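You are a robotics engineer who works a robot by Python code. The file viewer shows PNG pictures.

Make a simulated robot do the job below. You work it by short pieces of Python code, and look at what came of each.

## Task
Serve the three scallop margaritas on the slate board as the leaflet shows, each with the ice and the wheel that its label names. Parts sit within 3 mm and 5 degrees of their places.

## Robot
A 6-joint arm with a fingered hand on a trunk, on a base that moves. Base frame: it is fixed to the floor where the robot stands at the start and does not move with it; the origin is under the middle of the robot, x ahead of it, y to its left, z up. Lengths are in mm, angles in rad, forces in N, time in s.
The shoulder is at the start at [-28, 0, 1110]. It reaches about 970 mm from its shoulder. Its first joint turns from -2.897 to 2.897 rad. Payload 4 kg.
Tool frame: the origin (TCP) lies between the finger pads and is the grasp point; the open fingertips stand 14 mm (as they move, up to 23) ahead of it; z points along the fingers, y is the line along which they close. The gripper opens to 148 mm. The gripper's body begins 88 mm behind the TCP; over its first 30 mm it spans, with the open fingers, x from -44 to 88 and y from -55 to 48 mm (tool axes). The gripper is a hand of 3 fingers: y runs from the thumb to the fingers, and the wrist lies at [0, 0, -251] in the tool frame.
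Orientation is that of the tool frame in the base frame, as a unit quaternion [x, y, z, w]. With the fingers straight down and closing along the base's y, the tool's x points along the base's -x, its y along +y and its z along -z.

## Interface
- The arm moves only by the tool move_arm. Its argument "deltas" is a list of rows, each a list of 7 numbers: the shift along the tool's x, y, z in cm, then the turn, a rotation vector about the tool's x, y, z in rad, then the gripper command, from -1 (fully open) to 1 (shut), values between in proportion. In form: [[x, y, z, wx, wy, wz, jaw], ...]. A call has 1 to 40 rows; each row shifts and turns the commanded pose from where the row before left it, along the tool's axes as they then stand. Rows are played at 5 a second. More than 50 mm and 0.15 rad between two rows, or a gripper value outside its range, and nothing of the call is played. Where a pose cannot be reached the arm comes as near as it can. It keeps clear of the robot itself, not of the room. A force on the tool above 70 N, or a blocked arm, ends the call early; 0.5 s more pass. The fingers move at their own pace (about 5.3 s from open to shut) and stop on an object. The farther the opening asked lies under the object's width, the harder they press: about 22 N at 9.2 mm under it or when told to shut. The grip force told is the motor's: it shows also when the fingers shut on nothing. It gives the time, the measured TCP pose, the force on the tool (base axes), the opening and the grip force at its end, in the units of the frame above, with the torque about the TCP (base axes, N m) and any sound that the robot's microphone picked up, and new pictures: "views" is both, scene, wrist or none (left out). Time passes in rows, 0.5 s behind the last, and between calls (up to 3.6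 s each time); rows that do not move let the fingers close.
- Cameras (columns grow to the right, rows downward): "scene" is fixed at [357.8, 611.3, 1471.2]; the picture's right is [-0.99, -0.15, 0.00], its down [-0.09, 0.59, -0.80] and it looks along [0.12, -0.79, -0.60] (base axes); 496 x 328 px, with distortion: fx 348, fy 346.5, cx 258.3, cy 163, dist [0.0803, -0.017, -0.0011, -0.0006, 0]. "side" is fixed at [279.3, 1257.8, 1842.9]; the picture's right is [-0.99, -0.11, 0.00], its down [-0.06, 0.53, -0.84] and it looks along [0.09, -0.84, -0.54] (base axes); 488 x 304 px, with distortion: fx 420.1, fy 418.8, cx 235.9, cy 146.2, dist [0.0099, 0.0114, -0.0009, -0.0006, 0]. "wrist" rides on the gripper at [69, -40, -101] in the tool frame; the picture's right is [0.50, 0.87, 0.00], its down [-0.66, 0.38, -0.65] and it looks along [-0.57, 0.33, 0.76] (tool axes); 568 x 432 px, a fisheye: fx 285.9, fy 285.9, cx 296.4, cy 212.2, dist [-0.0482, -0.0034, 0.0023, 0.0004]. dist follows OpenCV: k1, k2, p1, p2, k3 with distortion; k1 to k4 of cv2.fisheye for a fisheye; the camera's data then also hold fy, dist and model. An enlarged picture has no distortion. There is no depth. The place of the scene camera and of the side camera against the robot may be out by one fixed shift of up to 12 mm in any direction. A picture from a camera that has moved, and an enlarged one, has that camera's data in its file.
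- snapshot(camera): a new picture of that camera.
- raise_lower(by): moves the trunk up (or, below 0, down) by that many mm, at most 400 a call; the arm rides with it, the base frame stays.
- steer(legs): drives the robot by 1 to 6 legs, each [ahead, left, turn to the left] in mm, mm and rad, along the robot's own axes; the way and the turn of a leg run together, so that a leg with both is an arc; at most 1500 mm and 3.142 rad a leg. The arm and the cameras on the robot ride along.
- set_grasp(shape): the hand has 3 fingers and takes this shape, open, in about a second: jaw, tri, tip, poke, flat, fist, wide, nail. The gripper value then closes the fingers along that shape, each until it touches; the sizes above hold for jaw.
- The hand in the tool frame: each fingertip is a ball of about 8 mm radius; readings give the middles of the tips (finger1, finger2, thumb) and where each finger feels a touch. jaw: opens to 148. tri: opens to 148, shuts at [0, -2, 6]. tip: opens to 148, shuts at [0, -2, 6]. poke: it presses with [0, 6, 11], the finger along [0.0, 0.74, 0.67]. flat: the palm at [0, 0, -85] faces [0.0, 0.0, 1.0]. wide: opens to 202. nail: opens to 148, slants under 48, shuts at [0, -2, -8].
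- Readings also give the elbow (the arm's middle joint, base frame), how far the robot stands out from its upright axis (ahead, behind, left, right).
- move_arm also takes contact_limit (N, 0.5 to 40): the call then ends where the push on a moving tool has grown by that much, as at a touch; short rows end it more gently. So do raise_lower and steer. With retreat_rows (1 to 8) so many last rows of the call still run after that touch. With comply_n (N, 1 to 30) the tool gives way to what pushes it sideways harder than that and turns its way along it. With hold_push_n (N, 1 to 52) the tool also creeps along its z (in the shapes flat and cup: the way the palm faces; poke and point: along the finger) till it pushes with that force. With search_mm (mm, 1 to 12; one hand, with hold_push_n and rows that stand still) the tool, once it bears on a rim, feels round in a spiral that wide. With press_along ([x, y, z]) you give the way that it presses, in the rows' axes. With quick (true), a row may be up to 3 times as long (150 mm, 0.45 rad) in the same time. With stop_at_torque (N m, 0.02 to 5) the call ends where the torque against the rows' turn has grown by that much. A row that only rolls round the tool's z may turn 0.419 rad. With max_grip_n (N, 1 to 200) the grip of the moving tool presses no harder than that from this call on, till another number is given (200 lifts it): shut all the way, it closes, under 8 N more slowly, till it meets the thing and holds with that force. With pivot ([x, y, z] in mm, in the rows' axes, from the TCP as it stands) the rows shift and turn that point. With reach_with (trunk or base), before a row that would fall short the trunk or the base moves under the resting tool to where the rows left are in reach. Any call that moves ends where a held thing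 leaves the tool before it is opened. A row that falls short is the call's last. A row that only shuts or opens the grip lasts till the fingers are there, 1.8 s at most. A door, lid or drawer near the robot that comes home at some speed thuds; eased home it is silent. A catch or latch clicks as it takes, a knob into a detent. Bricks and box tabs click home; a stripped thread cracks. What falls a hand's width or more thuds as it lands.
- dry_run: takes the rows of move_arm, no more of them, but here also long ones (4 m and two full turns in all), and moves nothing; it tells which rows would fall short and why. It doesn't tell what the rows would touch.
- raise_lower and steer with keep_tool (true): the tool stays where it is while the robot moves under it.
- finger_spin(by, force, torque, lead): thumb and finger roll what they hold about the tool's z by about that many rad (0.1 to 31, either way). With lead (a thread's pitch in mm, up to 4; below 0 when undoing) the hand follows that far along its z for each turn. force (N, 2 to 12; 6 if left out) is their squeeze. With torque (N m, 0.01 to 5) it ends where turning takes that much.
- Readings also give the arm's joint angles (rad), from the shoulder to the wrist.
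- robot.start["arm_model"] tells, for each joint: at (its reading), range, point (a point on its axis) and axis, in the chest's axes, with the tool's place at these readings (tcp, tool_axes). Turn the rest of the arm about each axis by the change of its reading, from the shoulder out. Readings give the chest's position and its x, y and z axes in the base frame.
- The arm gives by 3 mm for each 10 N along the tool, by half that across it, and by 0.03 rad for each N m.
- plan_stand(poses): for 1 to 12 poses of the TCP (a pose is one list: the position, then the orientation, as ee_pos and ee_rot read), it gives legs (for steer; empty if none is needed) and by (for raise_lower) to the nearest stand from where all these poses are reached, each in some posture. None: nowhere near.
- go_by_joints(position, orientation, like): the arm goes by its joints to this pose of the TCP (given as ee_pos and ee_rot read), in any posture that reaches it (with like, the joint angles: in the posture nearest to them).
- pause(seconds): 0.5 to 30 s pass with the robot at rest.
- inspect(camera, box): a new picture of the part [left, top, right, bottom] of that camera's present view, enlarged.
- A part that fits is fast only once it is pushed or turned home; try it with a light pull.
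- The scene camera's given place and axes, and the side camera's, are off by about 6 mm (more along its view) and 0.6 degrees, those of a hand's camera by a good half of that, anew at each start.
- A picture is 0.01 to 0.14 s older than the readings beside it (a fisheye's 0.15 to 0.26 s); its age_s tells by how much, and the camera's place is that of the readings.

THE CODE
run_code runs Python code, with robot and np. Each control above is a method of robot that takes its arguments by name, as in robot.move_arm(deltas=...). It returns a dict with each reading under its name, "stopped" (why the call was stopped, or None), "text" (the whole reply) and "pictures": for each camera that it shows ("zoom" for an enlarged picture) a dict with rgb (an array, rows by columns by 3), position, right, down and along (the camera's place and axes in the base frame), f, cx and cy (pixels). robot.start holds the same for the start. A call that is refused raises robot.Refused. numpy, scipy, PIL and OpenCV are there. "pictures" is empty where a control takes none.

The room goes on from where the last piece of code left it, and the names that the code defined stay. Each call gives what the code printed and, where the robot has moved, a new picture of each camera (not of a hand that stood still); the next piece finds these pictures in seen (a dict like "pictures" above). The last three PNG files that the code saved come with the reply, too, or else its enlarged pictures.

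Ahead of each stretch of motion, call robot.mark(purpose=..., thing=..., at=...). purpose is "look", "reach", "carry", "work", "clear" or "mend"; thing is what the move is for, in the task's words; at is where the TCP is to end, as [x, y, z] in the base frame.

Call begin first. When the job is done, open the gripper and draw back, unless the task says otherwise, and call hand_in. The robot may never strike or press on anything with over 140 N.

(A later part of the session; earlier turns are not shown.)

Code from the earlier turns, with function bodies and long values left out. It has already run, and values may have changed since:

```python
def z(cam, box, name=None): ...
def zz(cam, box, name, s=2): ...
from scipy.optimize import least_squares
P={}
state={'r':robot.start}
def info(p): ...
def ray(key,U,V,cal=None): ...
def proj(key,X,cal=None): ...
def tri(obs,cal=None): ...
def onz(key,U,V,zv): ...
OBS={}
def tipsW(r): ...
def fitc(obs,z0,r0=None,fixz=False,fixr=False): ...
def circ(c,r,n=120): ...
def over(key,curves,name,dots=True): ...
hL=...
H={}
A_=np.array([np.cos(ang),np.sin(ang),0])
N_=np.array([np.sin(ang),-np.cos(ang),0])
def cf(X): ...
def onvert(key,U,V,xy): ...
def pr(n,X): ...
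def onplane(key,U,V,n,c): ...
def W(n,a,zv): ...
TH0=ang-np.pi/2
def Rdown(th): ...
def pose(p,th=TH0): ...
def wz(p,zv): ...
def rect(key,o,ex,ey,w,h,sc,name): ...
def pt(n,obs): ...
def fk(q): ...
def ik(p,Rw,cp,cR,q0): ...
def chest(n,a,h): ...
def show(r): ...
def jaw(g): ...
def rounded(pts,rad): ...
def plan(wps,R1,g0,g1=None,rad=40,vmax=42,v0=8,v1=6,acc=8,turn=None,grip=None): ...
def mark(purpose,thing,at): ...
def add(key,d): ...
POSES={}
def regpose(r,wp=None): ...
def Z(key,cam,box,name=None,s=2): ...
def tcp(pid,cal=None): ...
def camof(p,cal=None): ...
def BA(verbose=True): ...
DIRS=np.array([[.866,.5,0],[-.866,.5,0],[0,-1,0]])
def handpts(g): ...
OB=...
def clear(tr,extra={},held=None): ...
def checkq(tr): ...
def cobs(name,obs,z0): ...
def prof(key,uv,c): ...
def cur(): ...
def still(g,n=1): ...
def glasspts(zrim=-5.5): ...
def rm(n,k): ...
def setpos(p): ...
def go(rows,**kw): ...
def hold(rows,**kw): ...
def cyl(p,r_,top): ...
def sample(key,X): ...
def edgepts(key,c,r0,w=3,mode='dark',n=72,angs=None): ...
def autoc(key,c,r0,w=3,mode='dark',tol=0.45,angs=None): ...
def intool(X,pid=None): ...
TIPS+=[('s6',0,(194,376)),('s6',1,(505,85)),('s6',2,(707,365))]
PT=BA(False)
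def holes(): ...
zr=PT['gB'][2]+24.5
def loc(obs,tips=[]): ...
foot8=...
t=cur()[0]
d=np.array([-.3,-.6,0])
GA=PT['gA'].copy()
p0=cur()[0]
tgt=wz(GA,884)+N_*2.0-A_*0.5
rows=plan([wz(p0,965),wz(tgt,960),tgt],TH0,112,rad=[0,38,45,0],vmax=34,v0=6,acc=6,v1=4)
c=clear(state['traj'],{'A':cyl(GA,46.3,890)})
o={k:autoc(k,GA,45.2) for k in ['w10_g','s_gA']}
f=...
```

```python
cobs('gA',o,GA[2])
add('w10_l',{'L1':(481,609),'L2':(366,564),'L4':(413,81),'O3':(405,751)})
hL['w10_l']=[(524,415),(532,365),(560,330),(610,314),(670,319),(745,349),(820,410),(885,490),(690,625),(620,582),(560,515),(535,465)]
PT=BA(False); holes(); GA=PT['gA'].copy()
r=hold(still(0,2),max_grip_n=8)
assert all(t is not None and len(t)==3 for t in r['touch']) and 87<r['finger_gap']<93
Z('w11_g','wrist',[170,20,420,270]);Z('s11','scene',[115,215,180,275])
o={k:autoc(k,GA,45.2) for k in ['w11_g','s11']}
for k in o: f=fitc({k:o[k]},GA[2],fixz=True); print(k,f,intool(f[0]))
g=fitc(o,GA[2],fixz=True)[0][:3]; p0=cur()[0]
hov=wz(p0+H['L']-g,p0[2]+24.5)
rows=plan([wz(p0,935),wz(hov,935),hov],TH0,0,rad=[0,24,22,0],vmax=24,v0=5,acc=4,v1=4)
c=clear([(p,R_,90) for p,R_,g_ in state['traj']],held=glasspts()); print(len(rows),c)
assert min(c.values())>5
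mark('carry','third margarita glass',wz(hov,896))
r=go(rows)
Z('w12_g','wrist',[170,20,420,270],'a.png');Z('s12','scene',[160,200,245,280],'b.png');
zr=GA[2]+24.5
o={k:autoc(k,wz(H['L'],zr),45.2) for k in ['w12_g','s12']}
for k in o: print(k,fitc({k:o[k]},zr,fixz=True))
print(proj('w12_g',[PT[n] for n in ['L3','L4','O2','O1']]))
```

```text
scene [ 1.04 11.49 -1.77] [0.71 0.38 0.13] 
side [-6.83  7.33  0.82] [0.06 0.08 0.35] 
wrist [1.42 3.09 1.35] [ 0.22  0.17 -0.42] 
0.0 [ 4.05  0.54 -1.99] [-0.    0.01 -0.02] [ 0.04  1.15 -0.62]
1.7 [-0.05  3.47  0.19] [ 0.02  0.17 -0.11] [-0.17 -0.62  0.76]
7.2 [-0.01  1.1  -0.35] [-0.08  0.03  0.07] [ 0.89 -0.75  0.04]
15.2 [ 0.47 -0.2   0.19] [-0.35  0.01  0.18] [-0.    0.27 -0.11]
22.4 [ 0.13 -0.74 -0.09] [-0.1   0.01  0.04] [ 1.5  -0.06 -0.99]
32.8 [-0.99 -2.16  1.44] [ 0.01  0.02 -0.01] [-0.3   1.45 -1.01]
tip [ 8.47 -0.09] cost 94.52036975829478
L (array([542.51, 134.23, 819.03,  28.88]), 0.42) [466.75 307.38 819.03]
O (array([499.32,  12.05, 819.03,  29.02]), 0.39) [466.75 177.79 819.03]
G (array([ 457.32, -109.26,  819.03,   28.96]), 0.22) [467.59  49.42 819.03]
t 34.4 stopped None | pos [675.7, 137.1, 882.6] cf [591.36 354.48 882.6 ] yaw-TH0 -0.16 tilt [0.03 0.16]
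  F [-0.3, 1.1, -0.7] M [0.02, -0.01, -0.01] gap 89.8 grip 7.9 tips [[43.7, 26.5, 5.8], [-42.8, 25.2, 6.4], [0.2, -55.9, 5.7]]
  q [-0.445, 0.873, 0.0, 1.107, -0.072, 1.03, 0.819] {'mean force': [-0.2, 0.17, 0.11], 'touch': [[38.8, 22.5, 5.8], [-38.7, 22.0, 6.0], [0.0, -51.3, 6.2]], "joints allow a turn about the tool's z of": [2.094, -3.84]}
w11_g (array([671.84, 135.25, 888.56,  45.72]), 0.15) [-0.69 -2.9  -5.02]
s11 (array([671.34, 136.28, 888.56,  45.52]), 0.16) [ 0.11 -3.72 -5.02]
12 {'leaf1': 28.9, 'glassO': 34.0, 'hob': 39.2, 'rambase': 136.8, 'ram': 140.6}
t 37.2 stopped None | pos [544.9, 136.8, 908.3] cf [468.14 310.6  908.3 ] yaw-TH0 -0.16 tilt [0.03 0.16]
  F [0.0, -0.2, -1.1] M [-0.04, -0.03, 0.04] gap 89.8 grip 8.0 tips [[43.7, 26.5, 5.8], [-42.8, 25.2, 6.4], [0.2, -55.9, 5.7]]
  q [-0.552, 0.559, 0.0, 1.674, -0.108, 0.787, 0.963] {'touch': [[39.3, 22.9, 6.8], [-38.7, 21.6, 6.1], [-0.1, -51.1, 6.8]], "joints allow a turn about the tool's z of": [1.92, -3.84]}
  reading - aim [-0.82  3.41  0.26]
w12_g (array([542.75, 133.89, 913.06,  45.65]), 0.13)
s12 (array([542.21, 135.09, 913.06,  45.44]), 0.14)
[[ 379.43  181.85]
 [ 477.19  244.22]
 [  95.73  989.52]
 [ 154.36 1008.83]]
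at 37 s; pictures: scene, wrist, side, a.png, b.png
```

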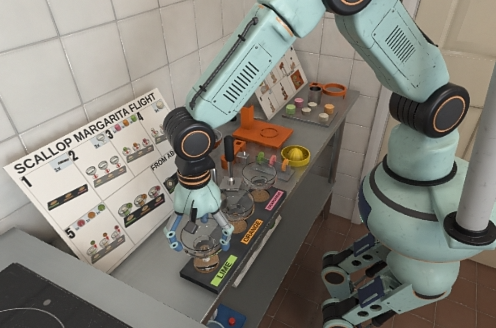

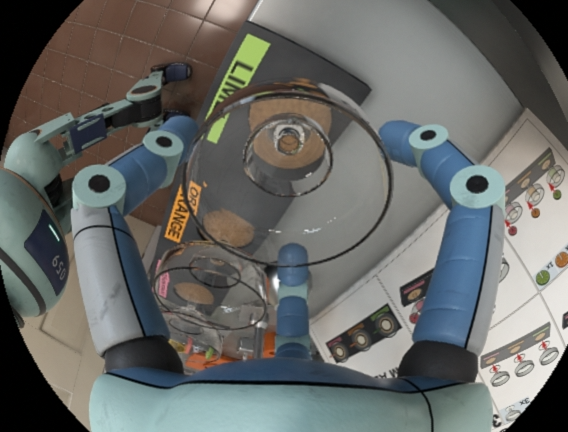

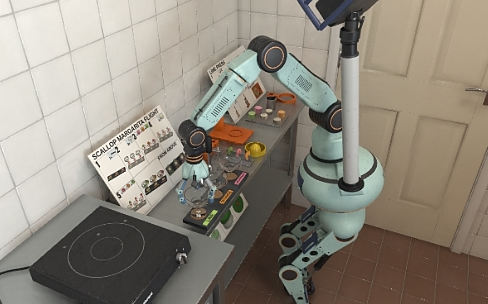

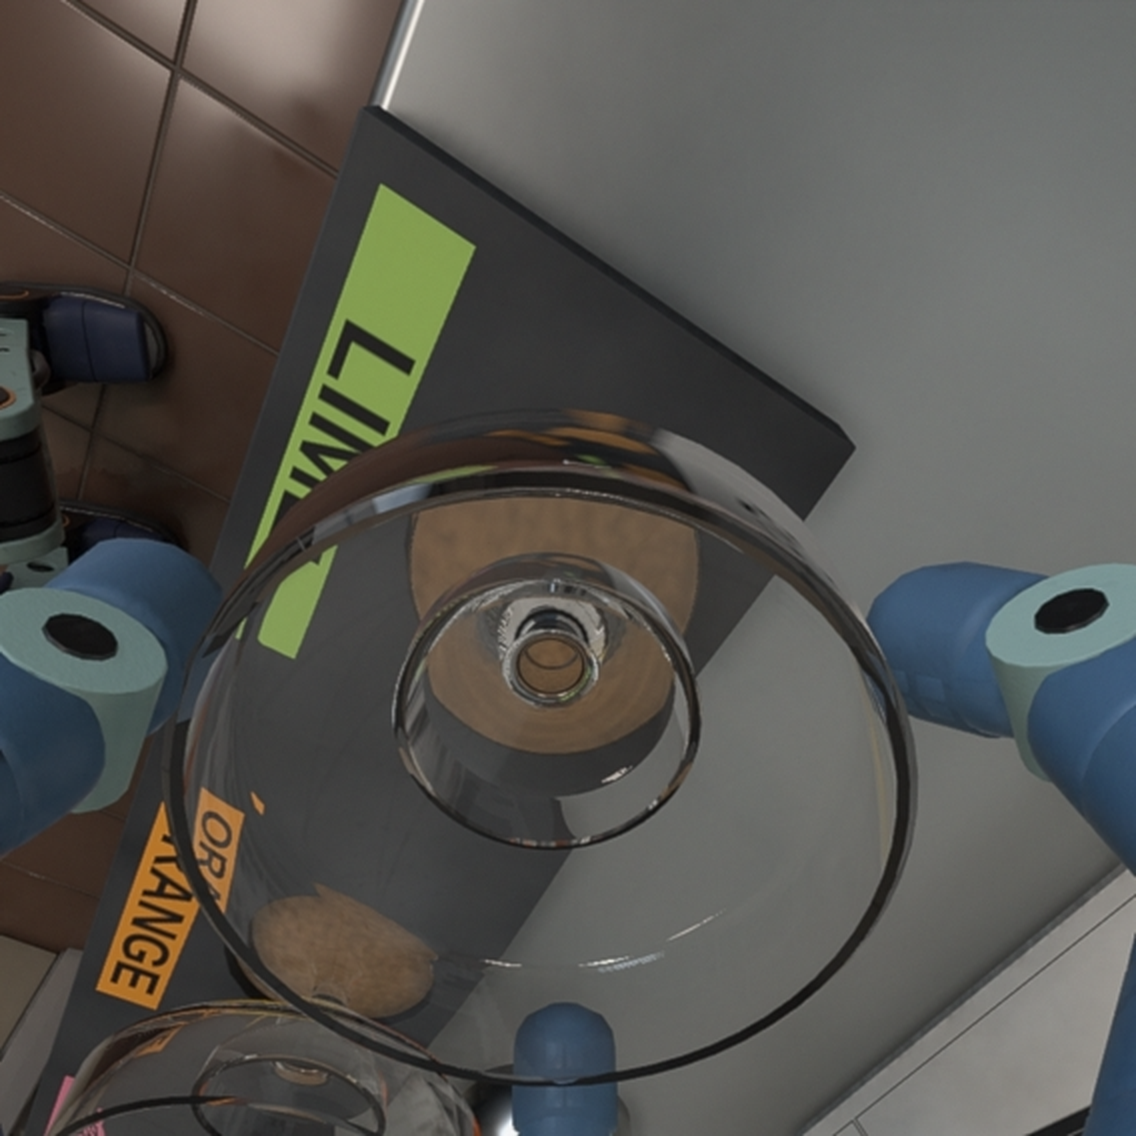

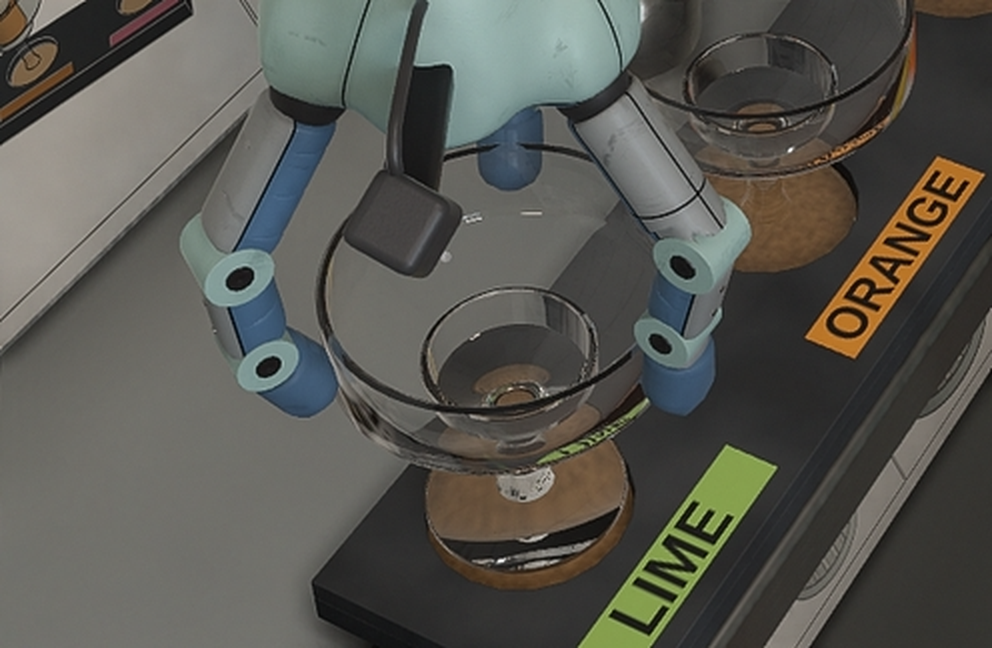

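```python
loc([('w12_g','L3',(380,184)),('w12_g','L4',(476,247)),('w12_g','O2',(96,990)),('w12_g','O1',(156,1009))])
f=fitc(o,zr); print(f,intool(f[0]),H['L'])
t=cur()[0]; d=wz(H['L']-f[0][:3],0); print(d); assert np.linalg.norm(d)<1.5
rows=plan([t+d-[0,0,3],t+d-[0,0,13.5]],TH0,0,rad=1.5,vmax=3.5,v0=3.5,v1=1.2,acc=1)
mark('carry','third margarita glass',t+d-[0,0,12])
r=go(rows,contact_limit=3)
Z('s13f','scene',[185,245,230,280],'a.png');
# tray parts from the earlier pictures
for n in ['iceG','iceP','iceO','sc1','sc2','sc3']: pr(n,PT[n])
iceGo={'s_ice':[(103,350),(130,315),(215,295),(300,315),(336,358),(305,394),(230,408),(140,391)],'w1_tray':[(499,1027),(515,996),(555,987),(610,1007),(639,1055),(625,1089),(585,1100),(525,1076)]}
iceOo={'w1_tray':[(529,440),(550,382),(605,361),(675,395),(714,475),(695,540),(645,564),(570,533)],'s_tray':[(597,338),(648,314),(700,338),(648,363)]}
icePo={'s_ice':[(302,185),(330,152),(415,136),(495,157),(529,195),(495,230),(420,240),(335,220)],'w1_tray':[(355,796),(395,828),(415,875),(398,910),(360,921),(320,910)]}
for k in (iceGo,iceOo,icePo): print(fitc(k,838))
for zv in (809,811): print('bottom',fitc({'s_ice':[(99,490),(130,525),(215,543),(290,530),(324,497)],'w1_tray':[(550,950),(585,942),(630,958),(662,1005)]},zv,fixz=True))
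print('sc2 top',fitc({'s_ice':[(489,415),(520,385),(605,370),(690,395),(720,432),(690,463),(615,477),(525,458)],'w1_tray':[(568,835),(585,798),(630,787),(690,818),(717,868),(700,905),(660,921),(595,892)]},831))
```

```text
loc [545.7  133.77 908.29] d [ 0.8  -3.03 -0.01] [-0.01 -0.   -0.02] res [-0.24  0.29  0.46 -0.13  0.32 -0.1  -0.62  0.06]
(array([542.5 , 134.65, 913.14,  45.69]), 0.43) [-0.23 -3.32 -4.85] [542.51 134.23 819.03]
[ 0.02 -0.42  0.  ]
t 38.6 stopped None | pos [545.6, 135.1, 894.1] cf [469.37 309.23 894.1 ] yaw-TH0 -0.16 tilt [0.03 0.16]
  F [0.8, 0.2, 0.1] M [-0.02, 0.03, 0.0] gap 89.8 grip 8.0 tips [[43.0, 25.0, 5.9], [-42.8, 25.2, 6.4], [0.2, -55.9, 5.7]]
  q [-0.548, 0.581, 0.0, 1.677, -0.11, 0.759, 0.963] {'touch': [[38.9, 23.5, 5.9], [-38.3, 21.9, 6.6], [0.1, -50.8, 6.1]], "joints allow a turn about the tool's z of": [1.92, -3.84]}
  reading - aim [-0.12  1.76 -0.69]
iceG         [ 407.91 -629.05  837.29]  counter frame [ 594.25 -457.11  837.29]
iceP         [ 379.91 -692.96  837.25]  counter frame [ 589.15 -526.7   837.25]
iceO         [ 258.88 -653.94  837.22]  counter frame [ 462.05 -530.26  837.22]
sc1          [ 324.14 -678.87  830.24]  counter frame [ 531.88 -532.01  830.24]
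sc2          [ 346.75 -627.63  830.3 ]  counter frame [ 536.12 -476.16  830.3 ]
sc3          [ 279.85 -588.98  830.28]  counter frame [ 460.16 -462.02  830.28]
(array([ 407.59, -628.42,  837.71,   18.69]), 0.56)
(array([ 259.42, -653.6 ,  837.15,   18.86]), 0.6)
(array([ 379.9 , -692.43,  837.52,   18.67]), 0.5)
bottom (array([ 407.96, -631.63,  809.  ,   15.98]), 1.82)
bottom (array([ 407.68, -630.13,  811.  ,   16.74]), 0.89)
sc2 top (array([ 346.73, -627.38,  830.34,   18.04]), 0.6)
at 39 s; pictures: scene, wrist, side, a.png
```

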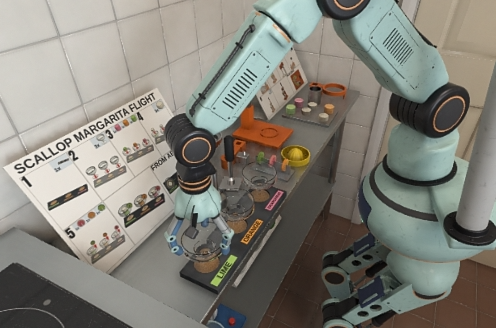

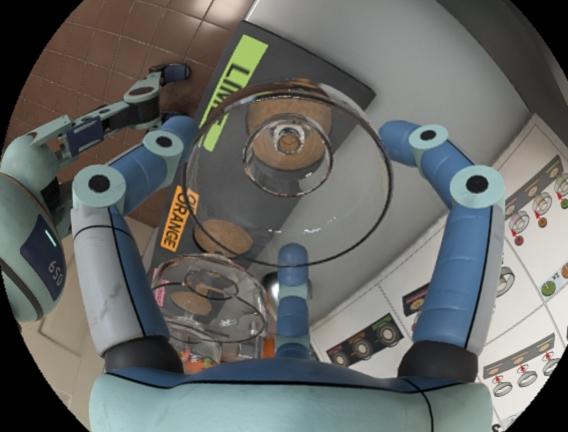

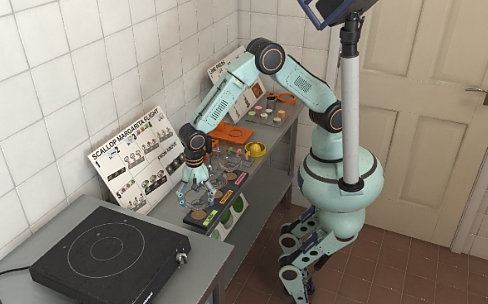

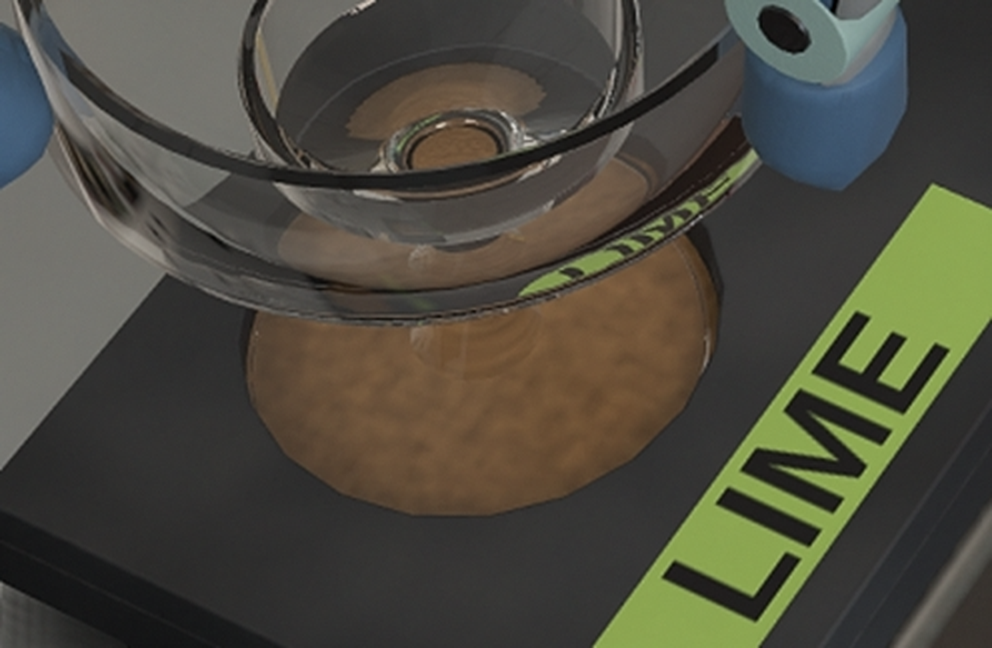

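```python
def joint(key,i,uv,lat=9.7):
    t,Rt=tcp(P[key]['pid']); o,d=ray(key,*uv); o=Rt.T@(o-t); d=Rt.T@d
    nrm=np.cross(DIRS[i],[0,0,1]); nrm*=np.sign(nrm@o); X=o+d*(lat-o@nrm)/(d@nrm); return np.array([X@DIRS[i],X[2]])
for k,l in {'w1_full':[(0,(840,344)),(0,(870,448)),(2,(238,340)),(2,(213,446))],'w2_full':[(0,(825,429)),(0,(911,525)),(2,(282,438)),(2,(157,522))],'w3_g':[(0,(957,372)),(0,(1128,510)),(2,(197,399))],
  's3h':[(0,(244,396)),(0,(221,271)),(2,(642,375)),(2,(667,262))],'s2h':[(0,(223,204)),(0,(222,68)),(2,(702,192)),(2,(703,61))],'s_hand1':[(0,(689,451)),(0,(672,344)),(1,(285,429)),(1,(329,326))]}.items():
    print(k,[joint(k,i,uv) for i,uv in l])
```

```text
w1_full [array([ 76.3 , -17.76]), array([ 65.67, -48.15]), array([ 76.96, -18.5 ]), array([ 65.  , -48.14])]
w2_full [array([ 70.29, -17.57]), array([ 67.52, -49.59]), array([ 65.85, -18.28]), array([ 68.23, -50.46])]
w3_g [array([ 61.89, -14.5 ]), array([ 64.3 , -46.95]), array([ 57.14, -18.28])]
s3h [array([ 65.35, -13.13]), array([ 67.84, -46.81]), array([ 55.97, -14.66]), array([ 64.67, -46.64])]
s2h [array([ 72.14, -15.91]), array([ 68.95, -48.95]), array([ 67.11, -16.19]), array([ 68.9 , -49.22])]
s_hand1 [array([ 75.18, -14.43]), array([ 63.32, -46.02]), array([ 81.46, -16.28]), array([ 69.9 , -47.87])]
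at 39 s; pictures: none, as the robot has not moved
```

```python
OB['glassL']=cyl(H['L'],46.3,901.5); OB['cup']=(554,-604,28,863)
ITEMS={n:PT[n].copy() for n in ['iceG','iceP','iceO','sc1','sc2','sc3']}
def items(skip=None): return {n:cyl(p,19,p[2]) for n,p in ITEMS.items() if n!=skip}
def handpts(g):
    rho=8+g/2; L=[]
    for i,d in enumerate(DIRS):
        sl=np.radians(np.interp(g,[0,90,114,148],[40,35,20,-10]) if i<2 else np.interp(g,[0,90,114,148],[20,8,5,-10]))
        k=(rho+22.5*np.sin(sl),6-22.5*np.cos(sl))
        ch=[(37,-85,12),(np.interp(g,[0,90,148],[50,67,68]),-47,13),(k[0],k[1],10.5),(rho,6,8.7)]
        for a,b in zip(ch[:-1],ch[1:]):
            for t in np.linspace(0,1,6):
                v=np.array(a)*(1-t)+np.array(b)*t; L.append([*(d[:2]*v[0]),v[1],v[2]])
        for zv in (-105,-125): L.append([*(d[:2]*35),zv,21])
    for zv in range(-130,-300,-20): L.append([0,0,zv,45 if zv>-230 else 50])
    L.append([76,-44,-113,24]); return np.array(L)
p0=cur()[0]; th=TH0-np.radians(20); tgt=wz(ITEMS['iceG'],865)
rows=plan([wz(p0,968),W(475,-220,965),wz(tgt,930),tgt],th,112,52,rad=[0,40,120,45,0],vmax=46,v0=6,acc=7,v1=5,turn=(1.5,2.9),grip=(1.1,2.2))
c=clear(state['traj'],items()); print(len(rows),c); checkq(state['traj'])
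assert min(c.values())>4
mark('clear','third margarita glass',wz(p0,930))
hold(still(112,1))
mark('reach','lime ice',wz(tgt,839))
r=go(rows)
Z('w14','wrist',[110,30,470,340],'a.png');Z('s14','scene',[262,62,335,125],'b.png');
Z('s14g','scene',[172,158,287,262],'c.png');
```

```text
25 {'glassL': 5.7, 'iceG': 17.7, 'iceP': 20.0, 'glassO': 25.6, 'sc2': 27.1}
qmin [-0.55  0.06  0.    1.46 -0.11  0.65 -0.41] qmax [1.   0.78 0.   2.3  0.17 0.9  0.96] maxstep [0.14 0.09 0.   0.14 0.03 0.05 0.13]
t 39.8 stopped None | pos [545.5, 135.0, 894.1] cf [469.31 309.1  894.1 ] yaw-TH0 -0.16 tilt [0.03 0.16]
  F [1.0, -0.7, -0.4] M [0.02, 0.02, -0.03] gap 111.8 grip 0.1 tips [[55.7, 32.1, 6.3], [-56.1, 31.6, 5.8], [0.0, -63.6, 6.3]]
  q [-0.548, 0.581, 0.0, 1.677, -0.11, 0.759, 0.963] {'mean force': [0.19, -0.06, 0.08], "joints allow a turn about the tool's z of": [1.92, -3.84]}
t 45.2 stopped None | pos [405.4, -625.7, 864.3] cf [ 590.77 -454.79  864.3 ] yaw-TH0 -20.22 tilt [ 0.05 -0.1 ]
  F [-0.1, 1.1, -0.7] M [-0.03, 0.0, 0.02] gap 51.1 grip 0.1 tips [[28.8, 16.1, 6.2], [-28.7, 16.8, 6.2], [-0.1, -34.2, 6.1]]
  q [0.991, 0.773, 0.0, 1.482, 0.168, 0.812, -0.412] {"joints allow a turn about the tool's z of": [3.316, -2.618]}
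  reading - aim [-2.51  3.35 -0.7 ]
at 45 s; pictures: scene, wrist, side, a.png, b.png, c.png
```

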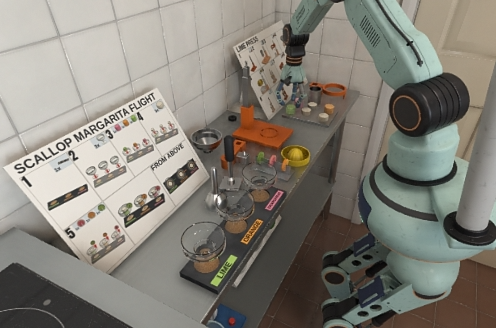

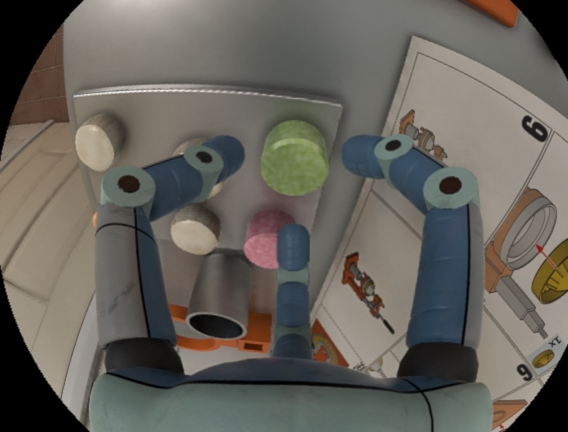

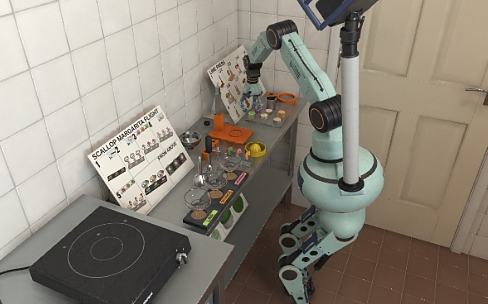

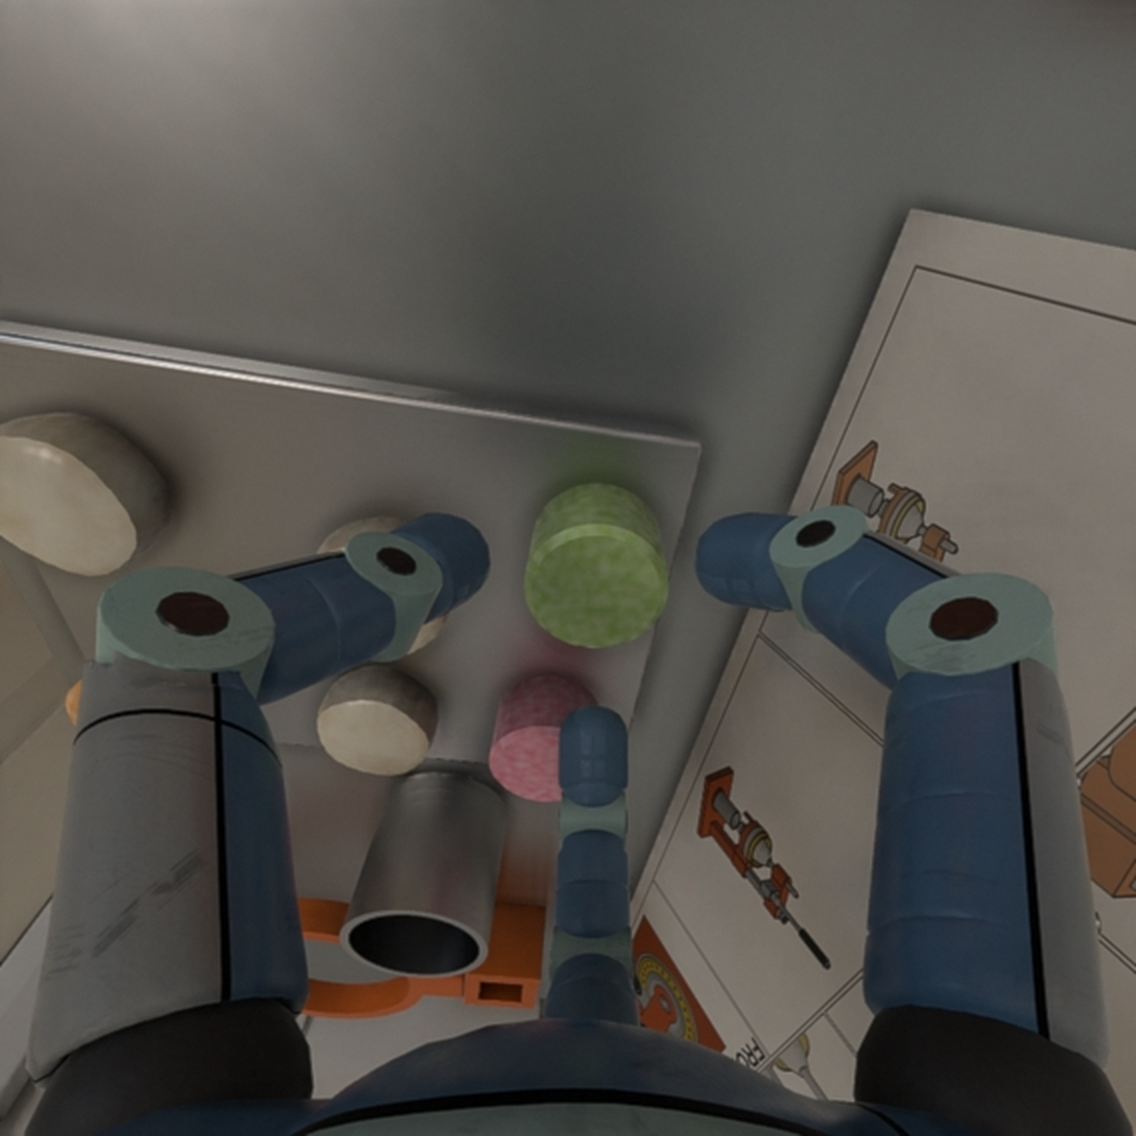

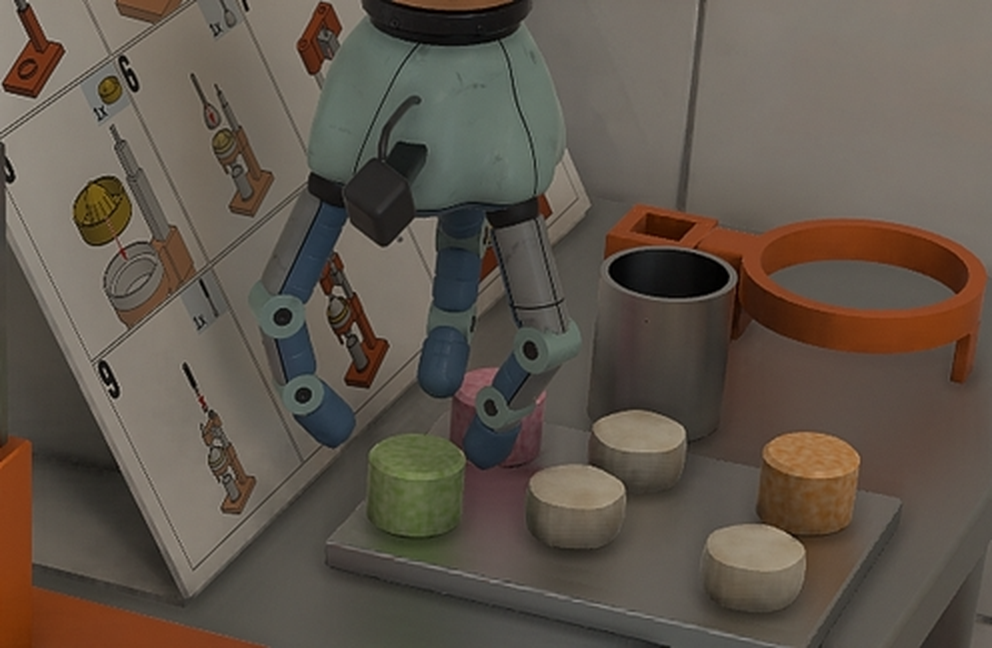

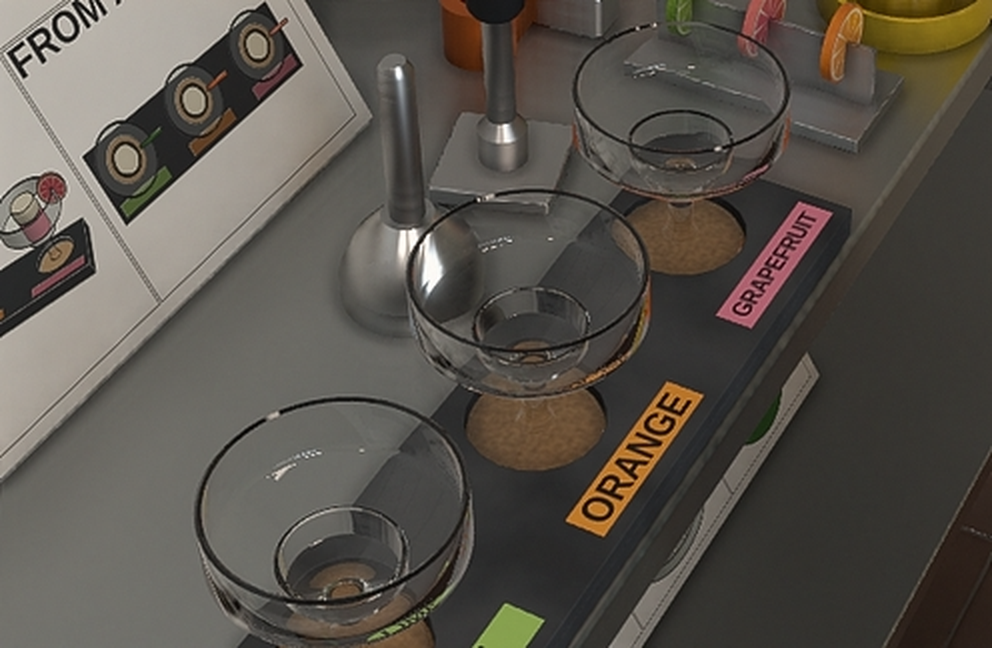

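```python
iceGo['w14']=[(525,585),(545,542),(597,525),(648,545),(668,588),(645,631),(597,648),(545,628)]
cobs('iceG',iceGo,837.3)
add('w14',{'trayC':(700,447),'sc1':(373,735),'sc3':(55,509)})
TIPS+=[('s14',0,(332,425)),('s14',1,(441,376)),('s14',2,(486,447))]
PT=BA(False); holes()
for n in ['iceG','iceP','iceO','sc1','sc2','sc3','trayC','gA']: pr(n,PT[n]); print(tri(OBS[n])[1])
print(fitc(iceGo,837),intool(PT['iceG']))
for k,l in {'w14':[(0,(815,534)),(0,(964,618)),(2,(396,560)),(2,(192,613))],'s14':[(0,(303,396)),(0,(282,317)),(2,(490,408)),(2,(530,349))]}.items(): print(k,[joint(k,i,uv) for i,uv in l])
GL={}
for n in 'LOG':
    zr=PT['gA'][2]+12; f=fitc({'s14g':autoc('s14g',wz(H[n],zr),45.3)},zr,fixz=True); GL[n]=f[0][:3]; print(n,f,GL[n]-H[n])
Z('w14f','wrist',[335,105,455,225],'a.png');Z('w14i','wrist',[250,110,340,200],'b.png');Z('s14f','scene',[270,85,305,116],'c.png');
```

```text
scene [ 0.65 11.81 -1.8 ] [0.74 0.41 0.15] 
side [-7.52  7.21  0.46] [0.06 0.11 0.36] 
wrist [1.42 3.47 0.95] [ 0.24  0.19 -0.41] 
0.0 [ 3.57  0.1  -1.96] [ 0.    0.04 -0.06] [ 0.04  1.15 -0.62]
1.7 [-0.45  2.74  0.14] [ 0.04  0.21 -0.15] [-0.17 -0.62  0.76]
7.2 [-0.29  0.66 -0.24] [-0.08  0.04  0.07] [ 0.89 -0.75  0.04]
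15.2 [ 0.32 -0.49  0.14] [-0.32  0.02  0.12] [-0.    0.27 -0.11]
22.4 [ 0.12 -0.9  -0.28] [-0.12 -0.02  0.02] [ 1.5  -0.06 -0.99]
32.8 [-0.96 -2.24  1.15] [ 0.01  0.01 -0.03] [-0.3   1.45 -1.01]
45.2 [1.66 0.53 0.23] [-0.01  0.07  0.05] [-0.05 -0.79  0.81]
tip [ 8.22 -0.05] cost 111.57392737005515
L (array([542.52, 134.11, 819.11,  28.9 ]), 0.42) [466.8  307.27 819.11]
O (array([499.38,  11.9 , 819.11,  29.06]), 0.35) [466.85 177.67 819.11]
G (array([ 457.21, -109.47,  819.11,   28.96]), 0.22) [467.55  49.18 819.11]
iceG         [ 407.   -629.45  837.48]  counter frame [ 593.53 -457.8   837.48]
[0.07 0.42 0.44 0.16]
iceP         [ 379.33 -693.61  837.42]  counter frame [ 588.83 -527.51  837.42]
[0.07 0.07]
iceO         [ 258.28 -654.61  837.39]  counter frame [ 461.71 -531.09  837.39]
[0.04 0.21 0.2 ]
sc1          [ 323.51 -679.59  830.09]  counter frame [ 531.52 -532.9   830.09]
[0.48 0.82 0.5  0.5  1.78]
sc2          [ 346.28 -628.43  830.15]  counter frame [ 535.94 -477.07  830.15]
[0.37 0.21 0.44]
sc3          [ 279.62 -589.73  830.07]  counter frame [ 460.19 -462.81  830.07]
[0.2  0.44 0.33]
trayC        [ 438.27 -606.92  810.39]  counter frame [ 615.5  -426.14  810.39]
[0.33 0.45 0.61 0.73]
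gA           [672.9  137.42 888.58]  counter frame [588.61 353.84 888.58]
[0.2  0.15 0.16]
(array([ 407.1 , -629.19,  837.72,   18.49]), 0.56) [-3.29  2.65 27.06]
w14 [array([ 47.76, -13.38]), array([ 57.13, -44.15]), array([ 41.72, -17.3 ]), array([ 58.54, -45.06])]
s14 [array([ 48.47, -10.23]), array([ 57.65, -42.65]), array([ 43.31, -14.75]), array([ 60.  , -43.96])]
L (array([542.74, 134.86, 900.58,  45.43]), 0.17) [ 0.22  0.75 81.47]
O (array([499.96,  12.12, 900.58,  45.44]), 0.2) [ 0.59  0.22 81.47]
G (array([ 458.28, -110.29,  900.58,   45.34]), 0.19) [ 1.07 -0.82 81.47]
at 45 s; pictures: a.png, b.png, c.png
```

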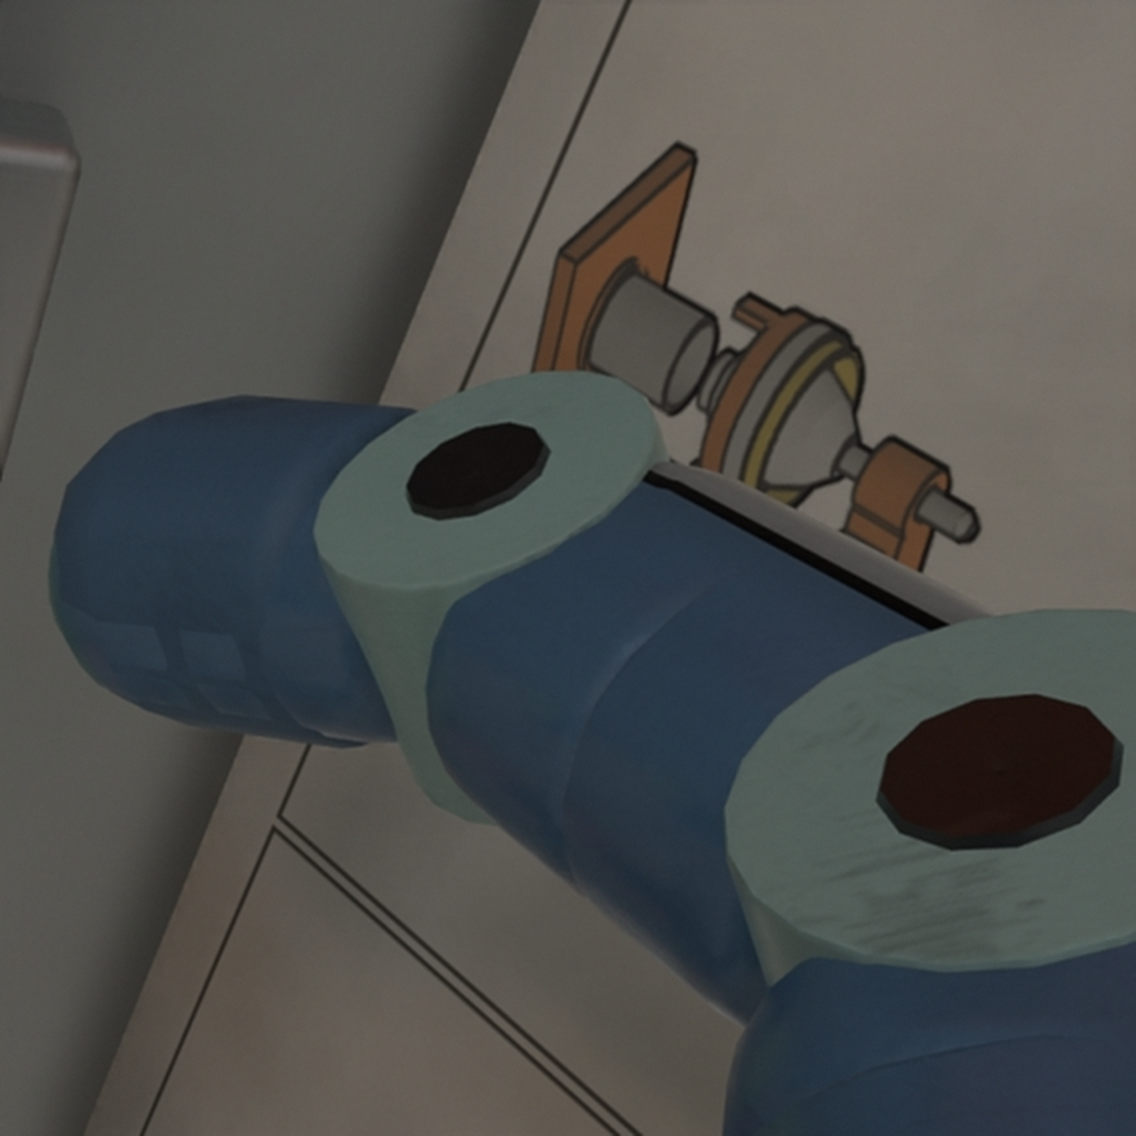

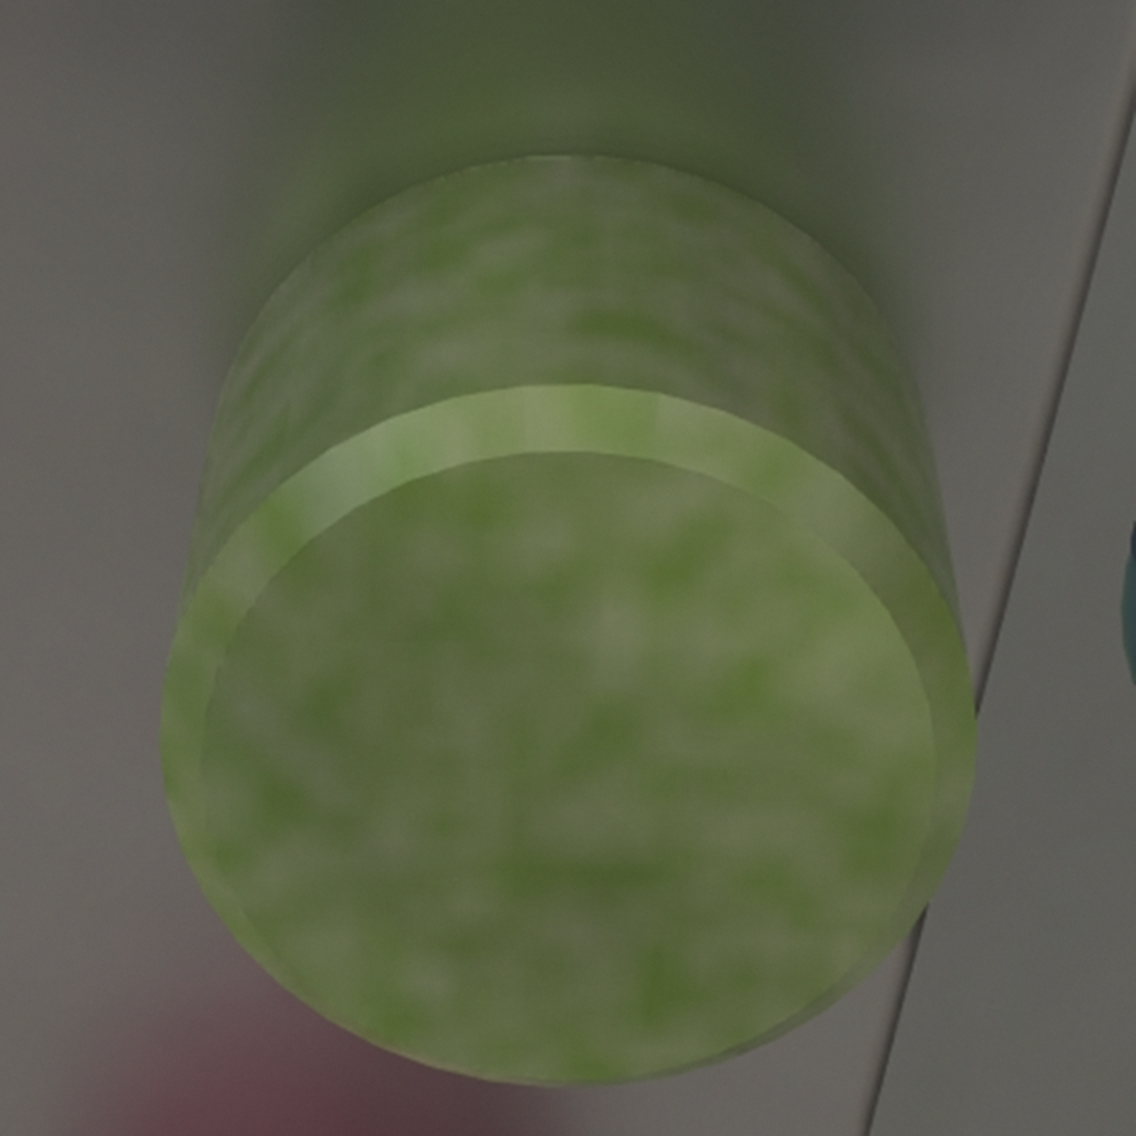

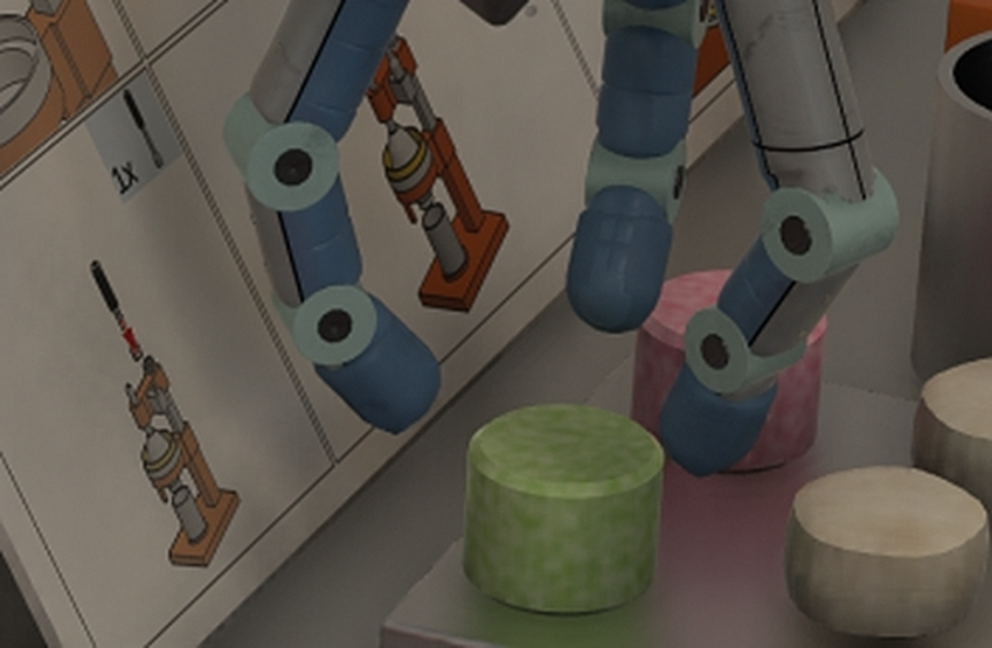

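```python
top={'w14i':[(203,760),(235,615),(350,503),(565,450),(780,503),(900,620),(936,770),(565,1085)],'s14f':[(480,443),(565,404),(655,447),(565,485),(510,473),(625,475),(505,416),(625,414)]}
sh={'w14i':[(161,740),(205,580),(330,447),(565,383),(800,450),(925,575),(975,740),(185,865),(945,875)],'s14f':[(468,452),(500,485),(565,497),(630,487),(664,455)]}
bo={'w14i':[(565,155),(400,195),(280,285),(740,195),(860,285)],'s14f':[(464,570),(495,599),(560,612),(625,601),(655,574)]}
ft,fs_,fb=fitc(top,838),fitc(sh,836),fitc(bo,810); print(ft,fs_,fb); print(intool(fs_[0]),cur()[0])
# well size from the held-glass views
for k in ['w6_g']:
    c=fitc({k:autoc(k,PT['gB'],45.3)},PT['gB'][2],fixz=True)[0]; print(c)
    o_,d_=ray(k,565,781)
    print([(zv,round(float(np.linalg.norm((o_+d_*(zv-o_[2])/d_[2]-c[:3])[:2])),1)) for zv in range(840,852,2)])
print(fitc({'w6_g':[(565,783),(490,758),(640,762)],'s_gB':[(500,293),(440,311),(555,302)]},846))
print(fitc({'w6_g':[(430,710),(565,831),(700,712),(475,801),(660,803),(565,586)],'s_gB':[(490,253),(420,272),(560,267),(386,322),(588,305)]},859))
```

```text
(array([ 406.78, -629.52,  839.12,   16.56]), 0.36) (array([ 407.03, -629.39,  837.36,   18.32]), 0.18) (array([ 406.91, -629.42,  813.39,   18.31]), 0.13)
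[-3.22  2.64 27.18] [ 407.06 -625.17  864.53]
[625.43  14.   888.57  45.22]
[(840, 22.4), (842, 21.1), (844, 19.8), (846, 18.4), (848, 17.1), (850, 15.8)]
(array([624.47,  16.77, 850.12,  19.24]), 0.37)
(array([625.38,  14.65, 858.52,  21.07]), 0.42)
at 45 s; pictures: none, as the robot has not moved
```

```python
ice=np.array([406.95,-629.4,837.4]); tgt=wz(ice,842.0)-Rdown(th).apply([0,-1.2,0])
rows=plan([wz(tgt,855),tgt],th,52,rad=8,vmax=8,v0=5,v1=3,acc=3)
mark('reach','lime ice',tgt)
r=go(rows+still(0,2),max_grip_n=4)
Z('w15','wrist',[180,85,410,275],'a.png');Z('s15','scene',[270,85,305,116],'b.png');
```

```text
t 47.7 stopped None | pos [405.0, -629.8, 842.4] cf [ 591.76 -458.79  842.4 ] yaw-TH0 -20.22 tilt [ 0.05 -0.1 ]
  F [-0.2, -0.2, 0.1] M [0.0, -0.01, -0.01] gap 33.6 grip 3.2 tips [[20.0, 12.1, 5.5], [-21.7, 13.1, 5.9], [-0.3, -24.0, 6.1]]
  q [0.99, 0.82, 0.0, 1.463, 0.171, 0.784, -0.417] {'mean force': [-0.01, -0.04, -0.35], 'touch': [[15.2, 9.4, 5.9], [-17.4, 8.9, 6.0], [-1.0, -17.4, 5.6]], "joints allow a turn about the tool's z of": [3.316, -2.443]}
  reading - aim [-2.88  0.36  0.4 ]
at 48 s; pictures: scene, wrist, side, a.png, b.png
```

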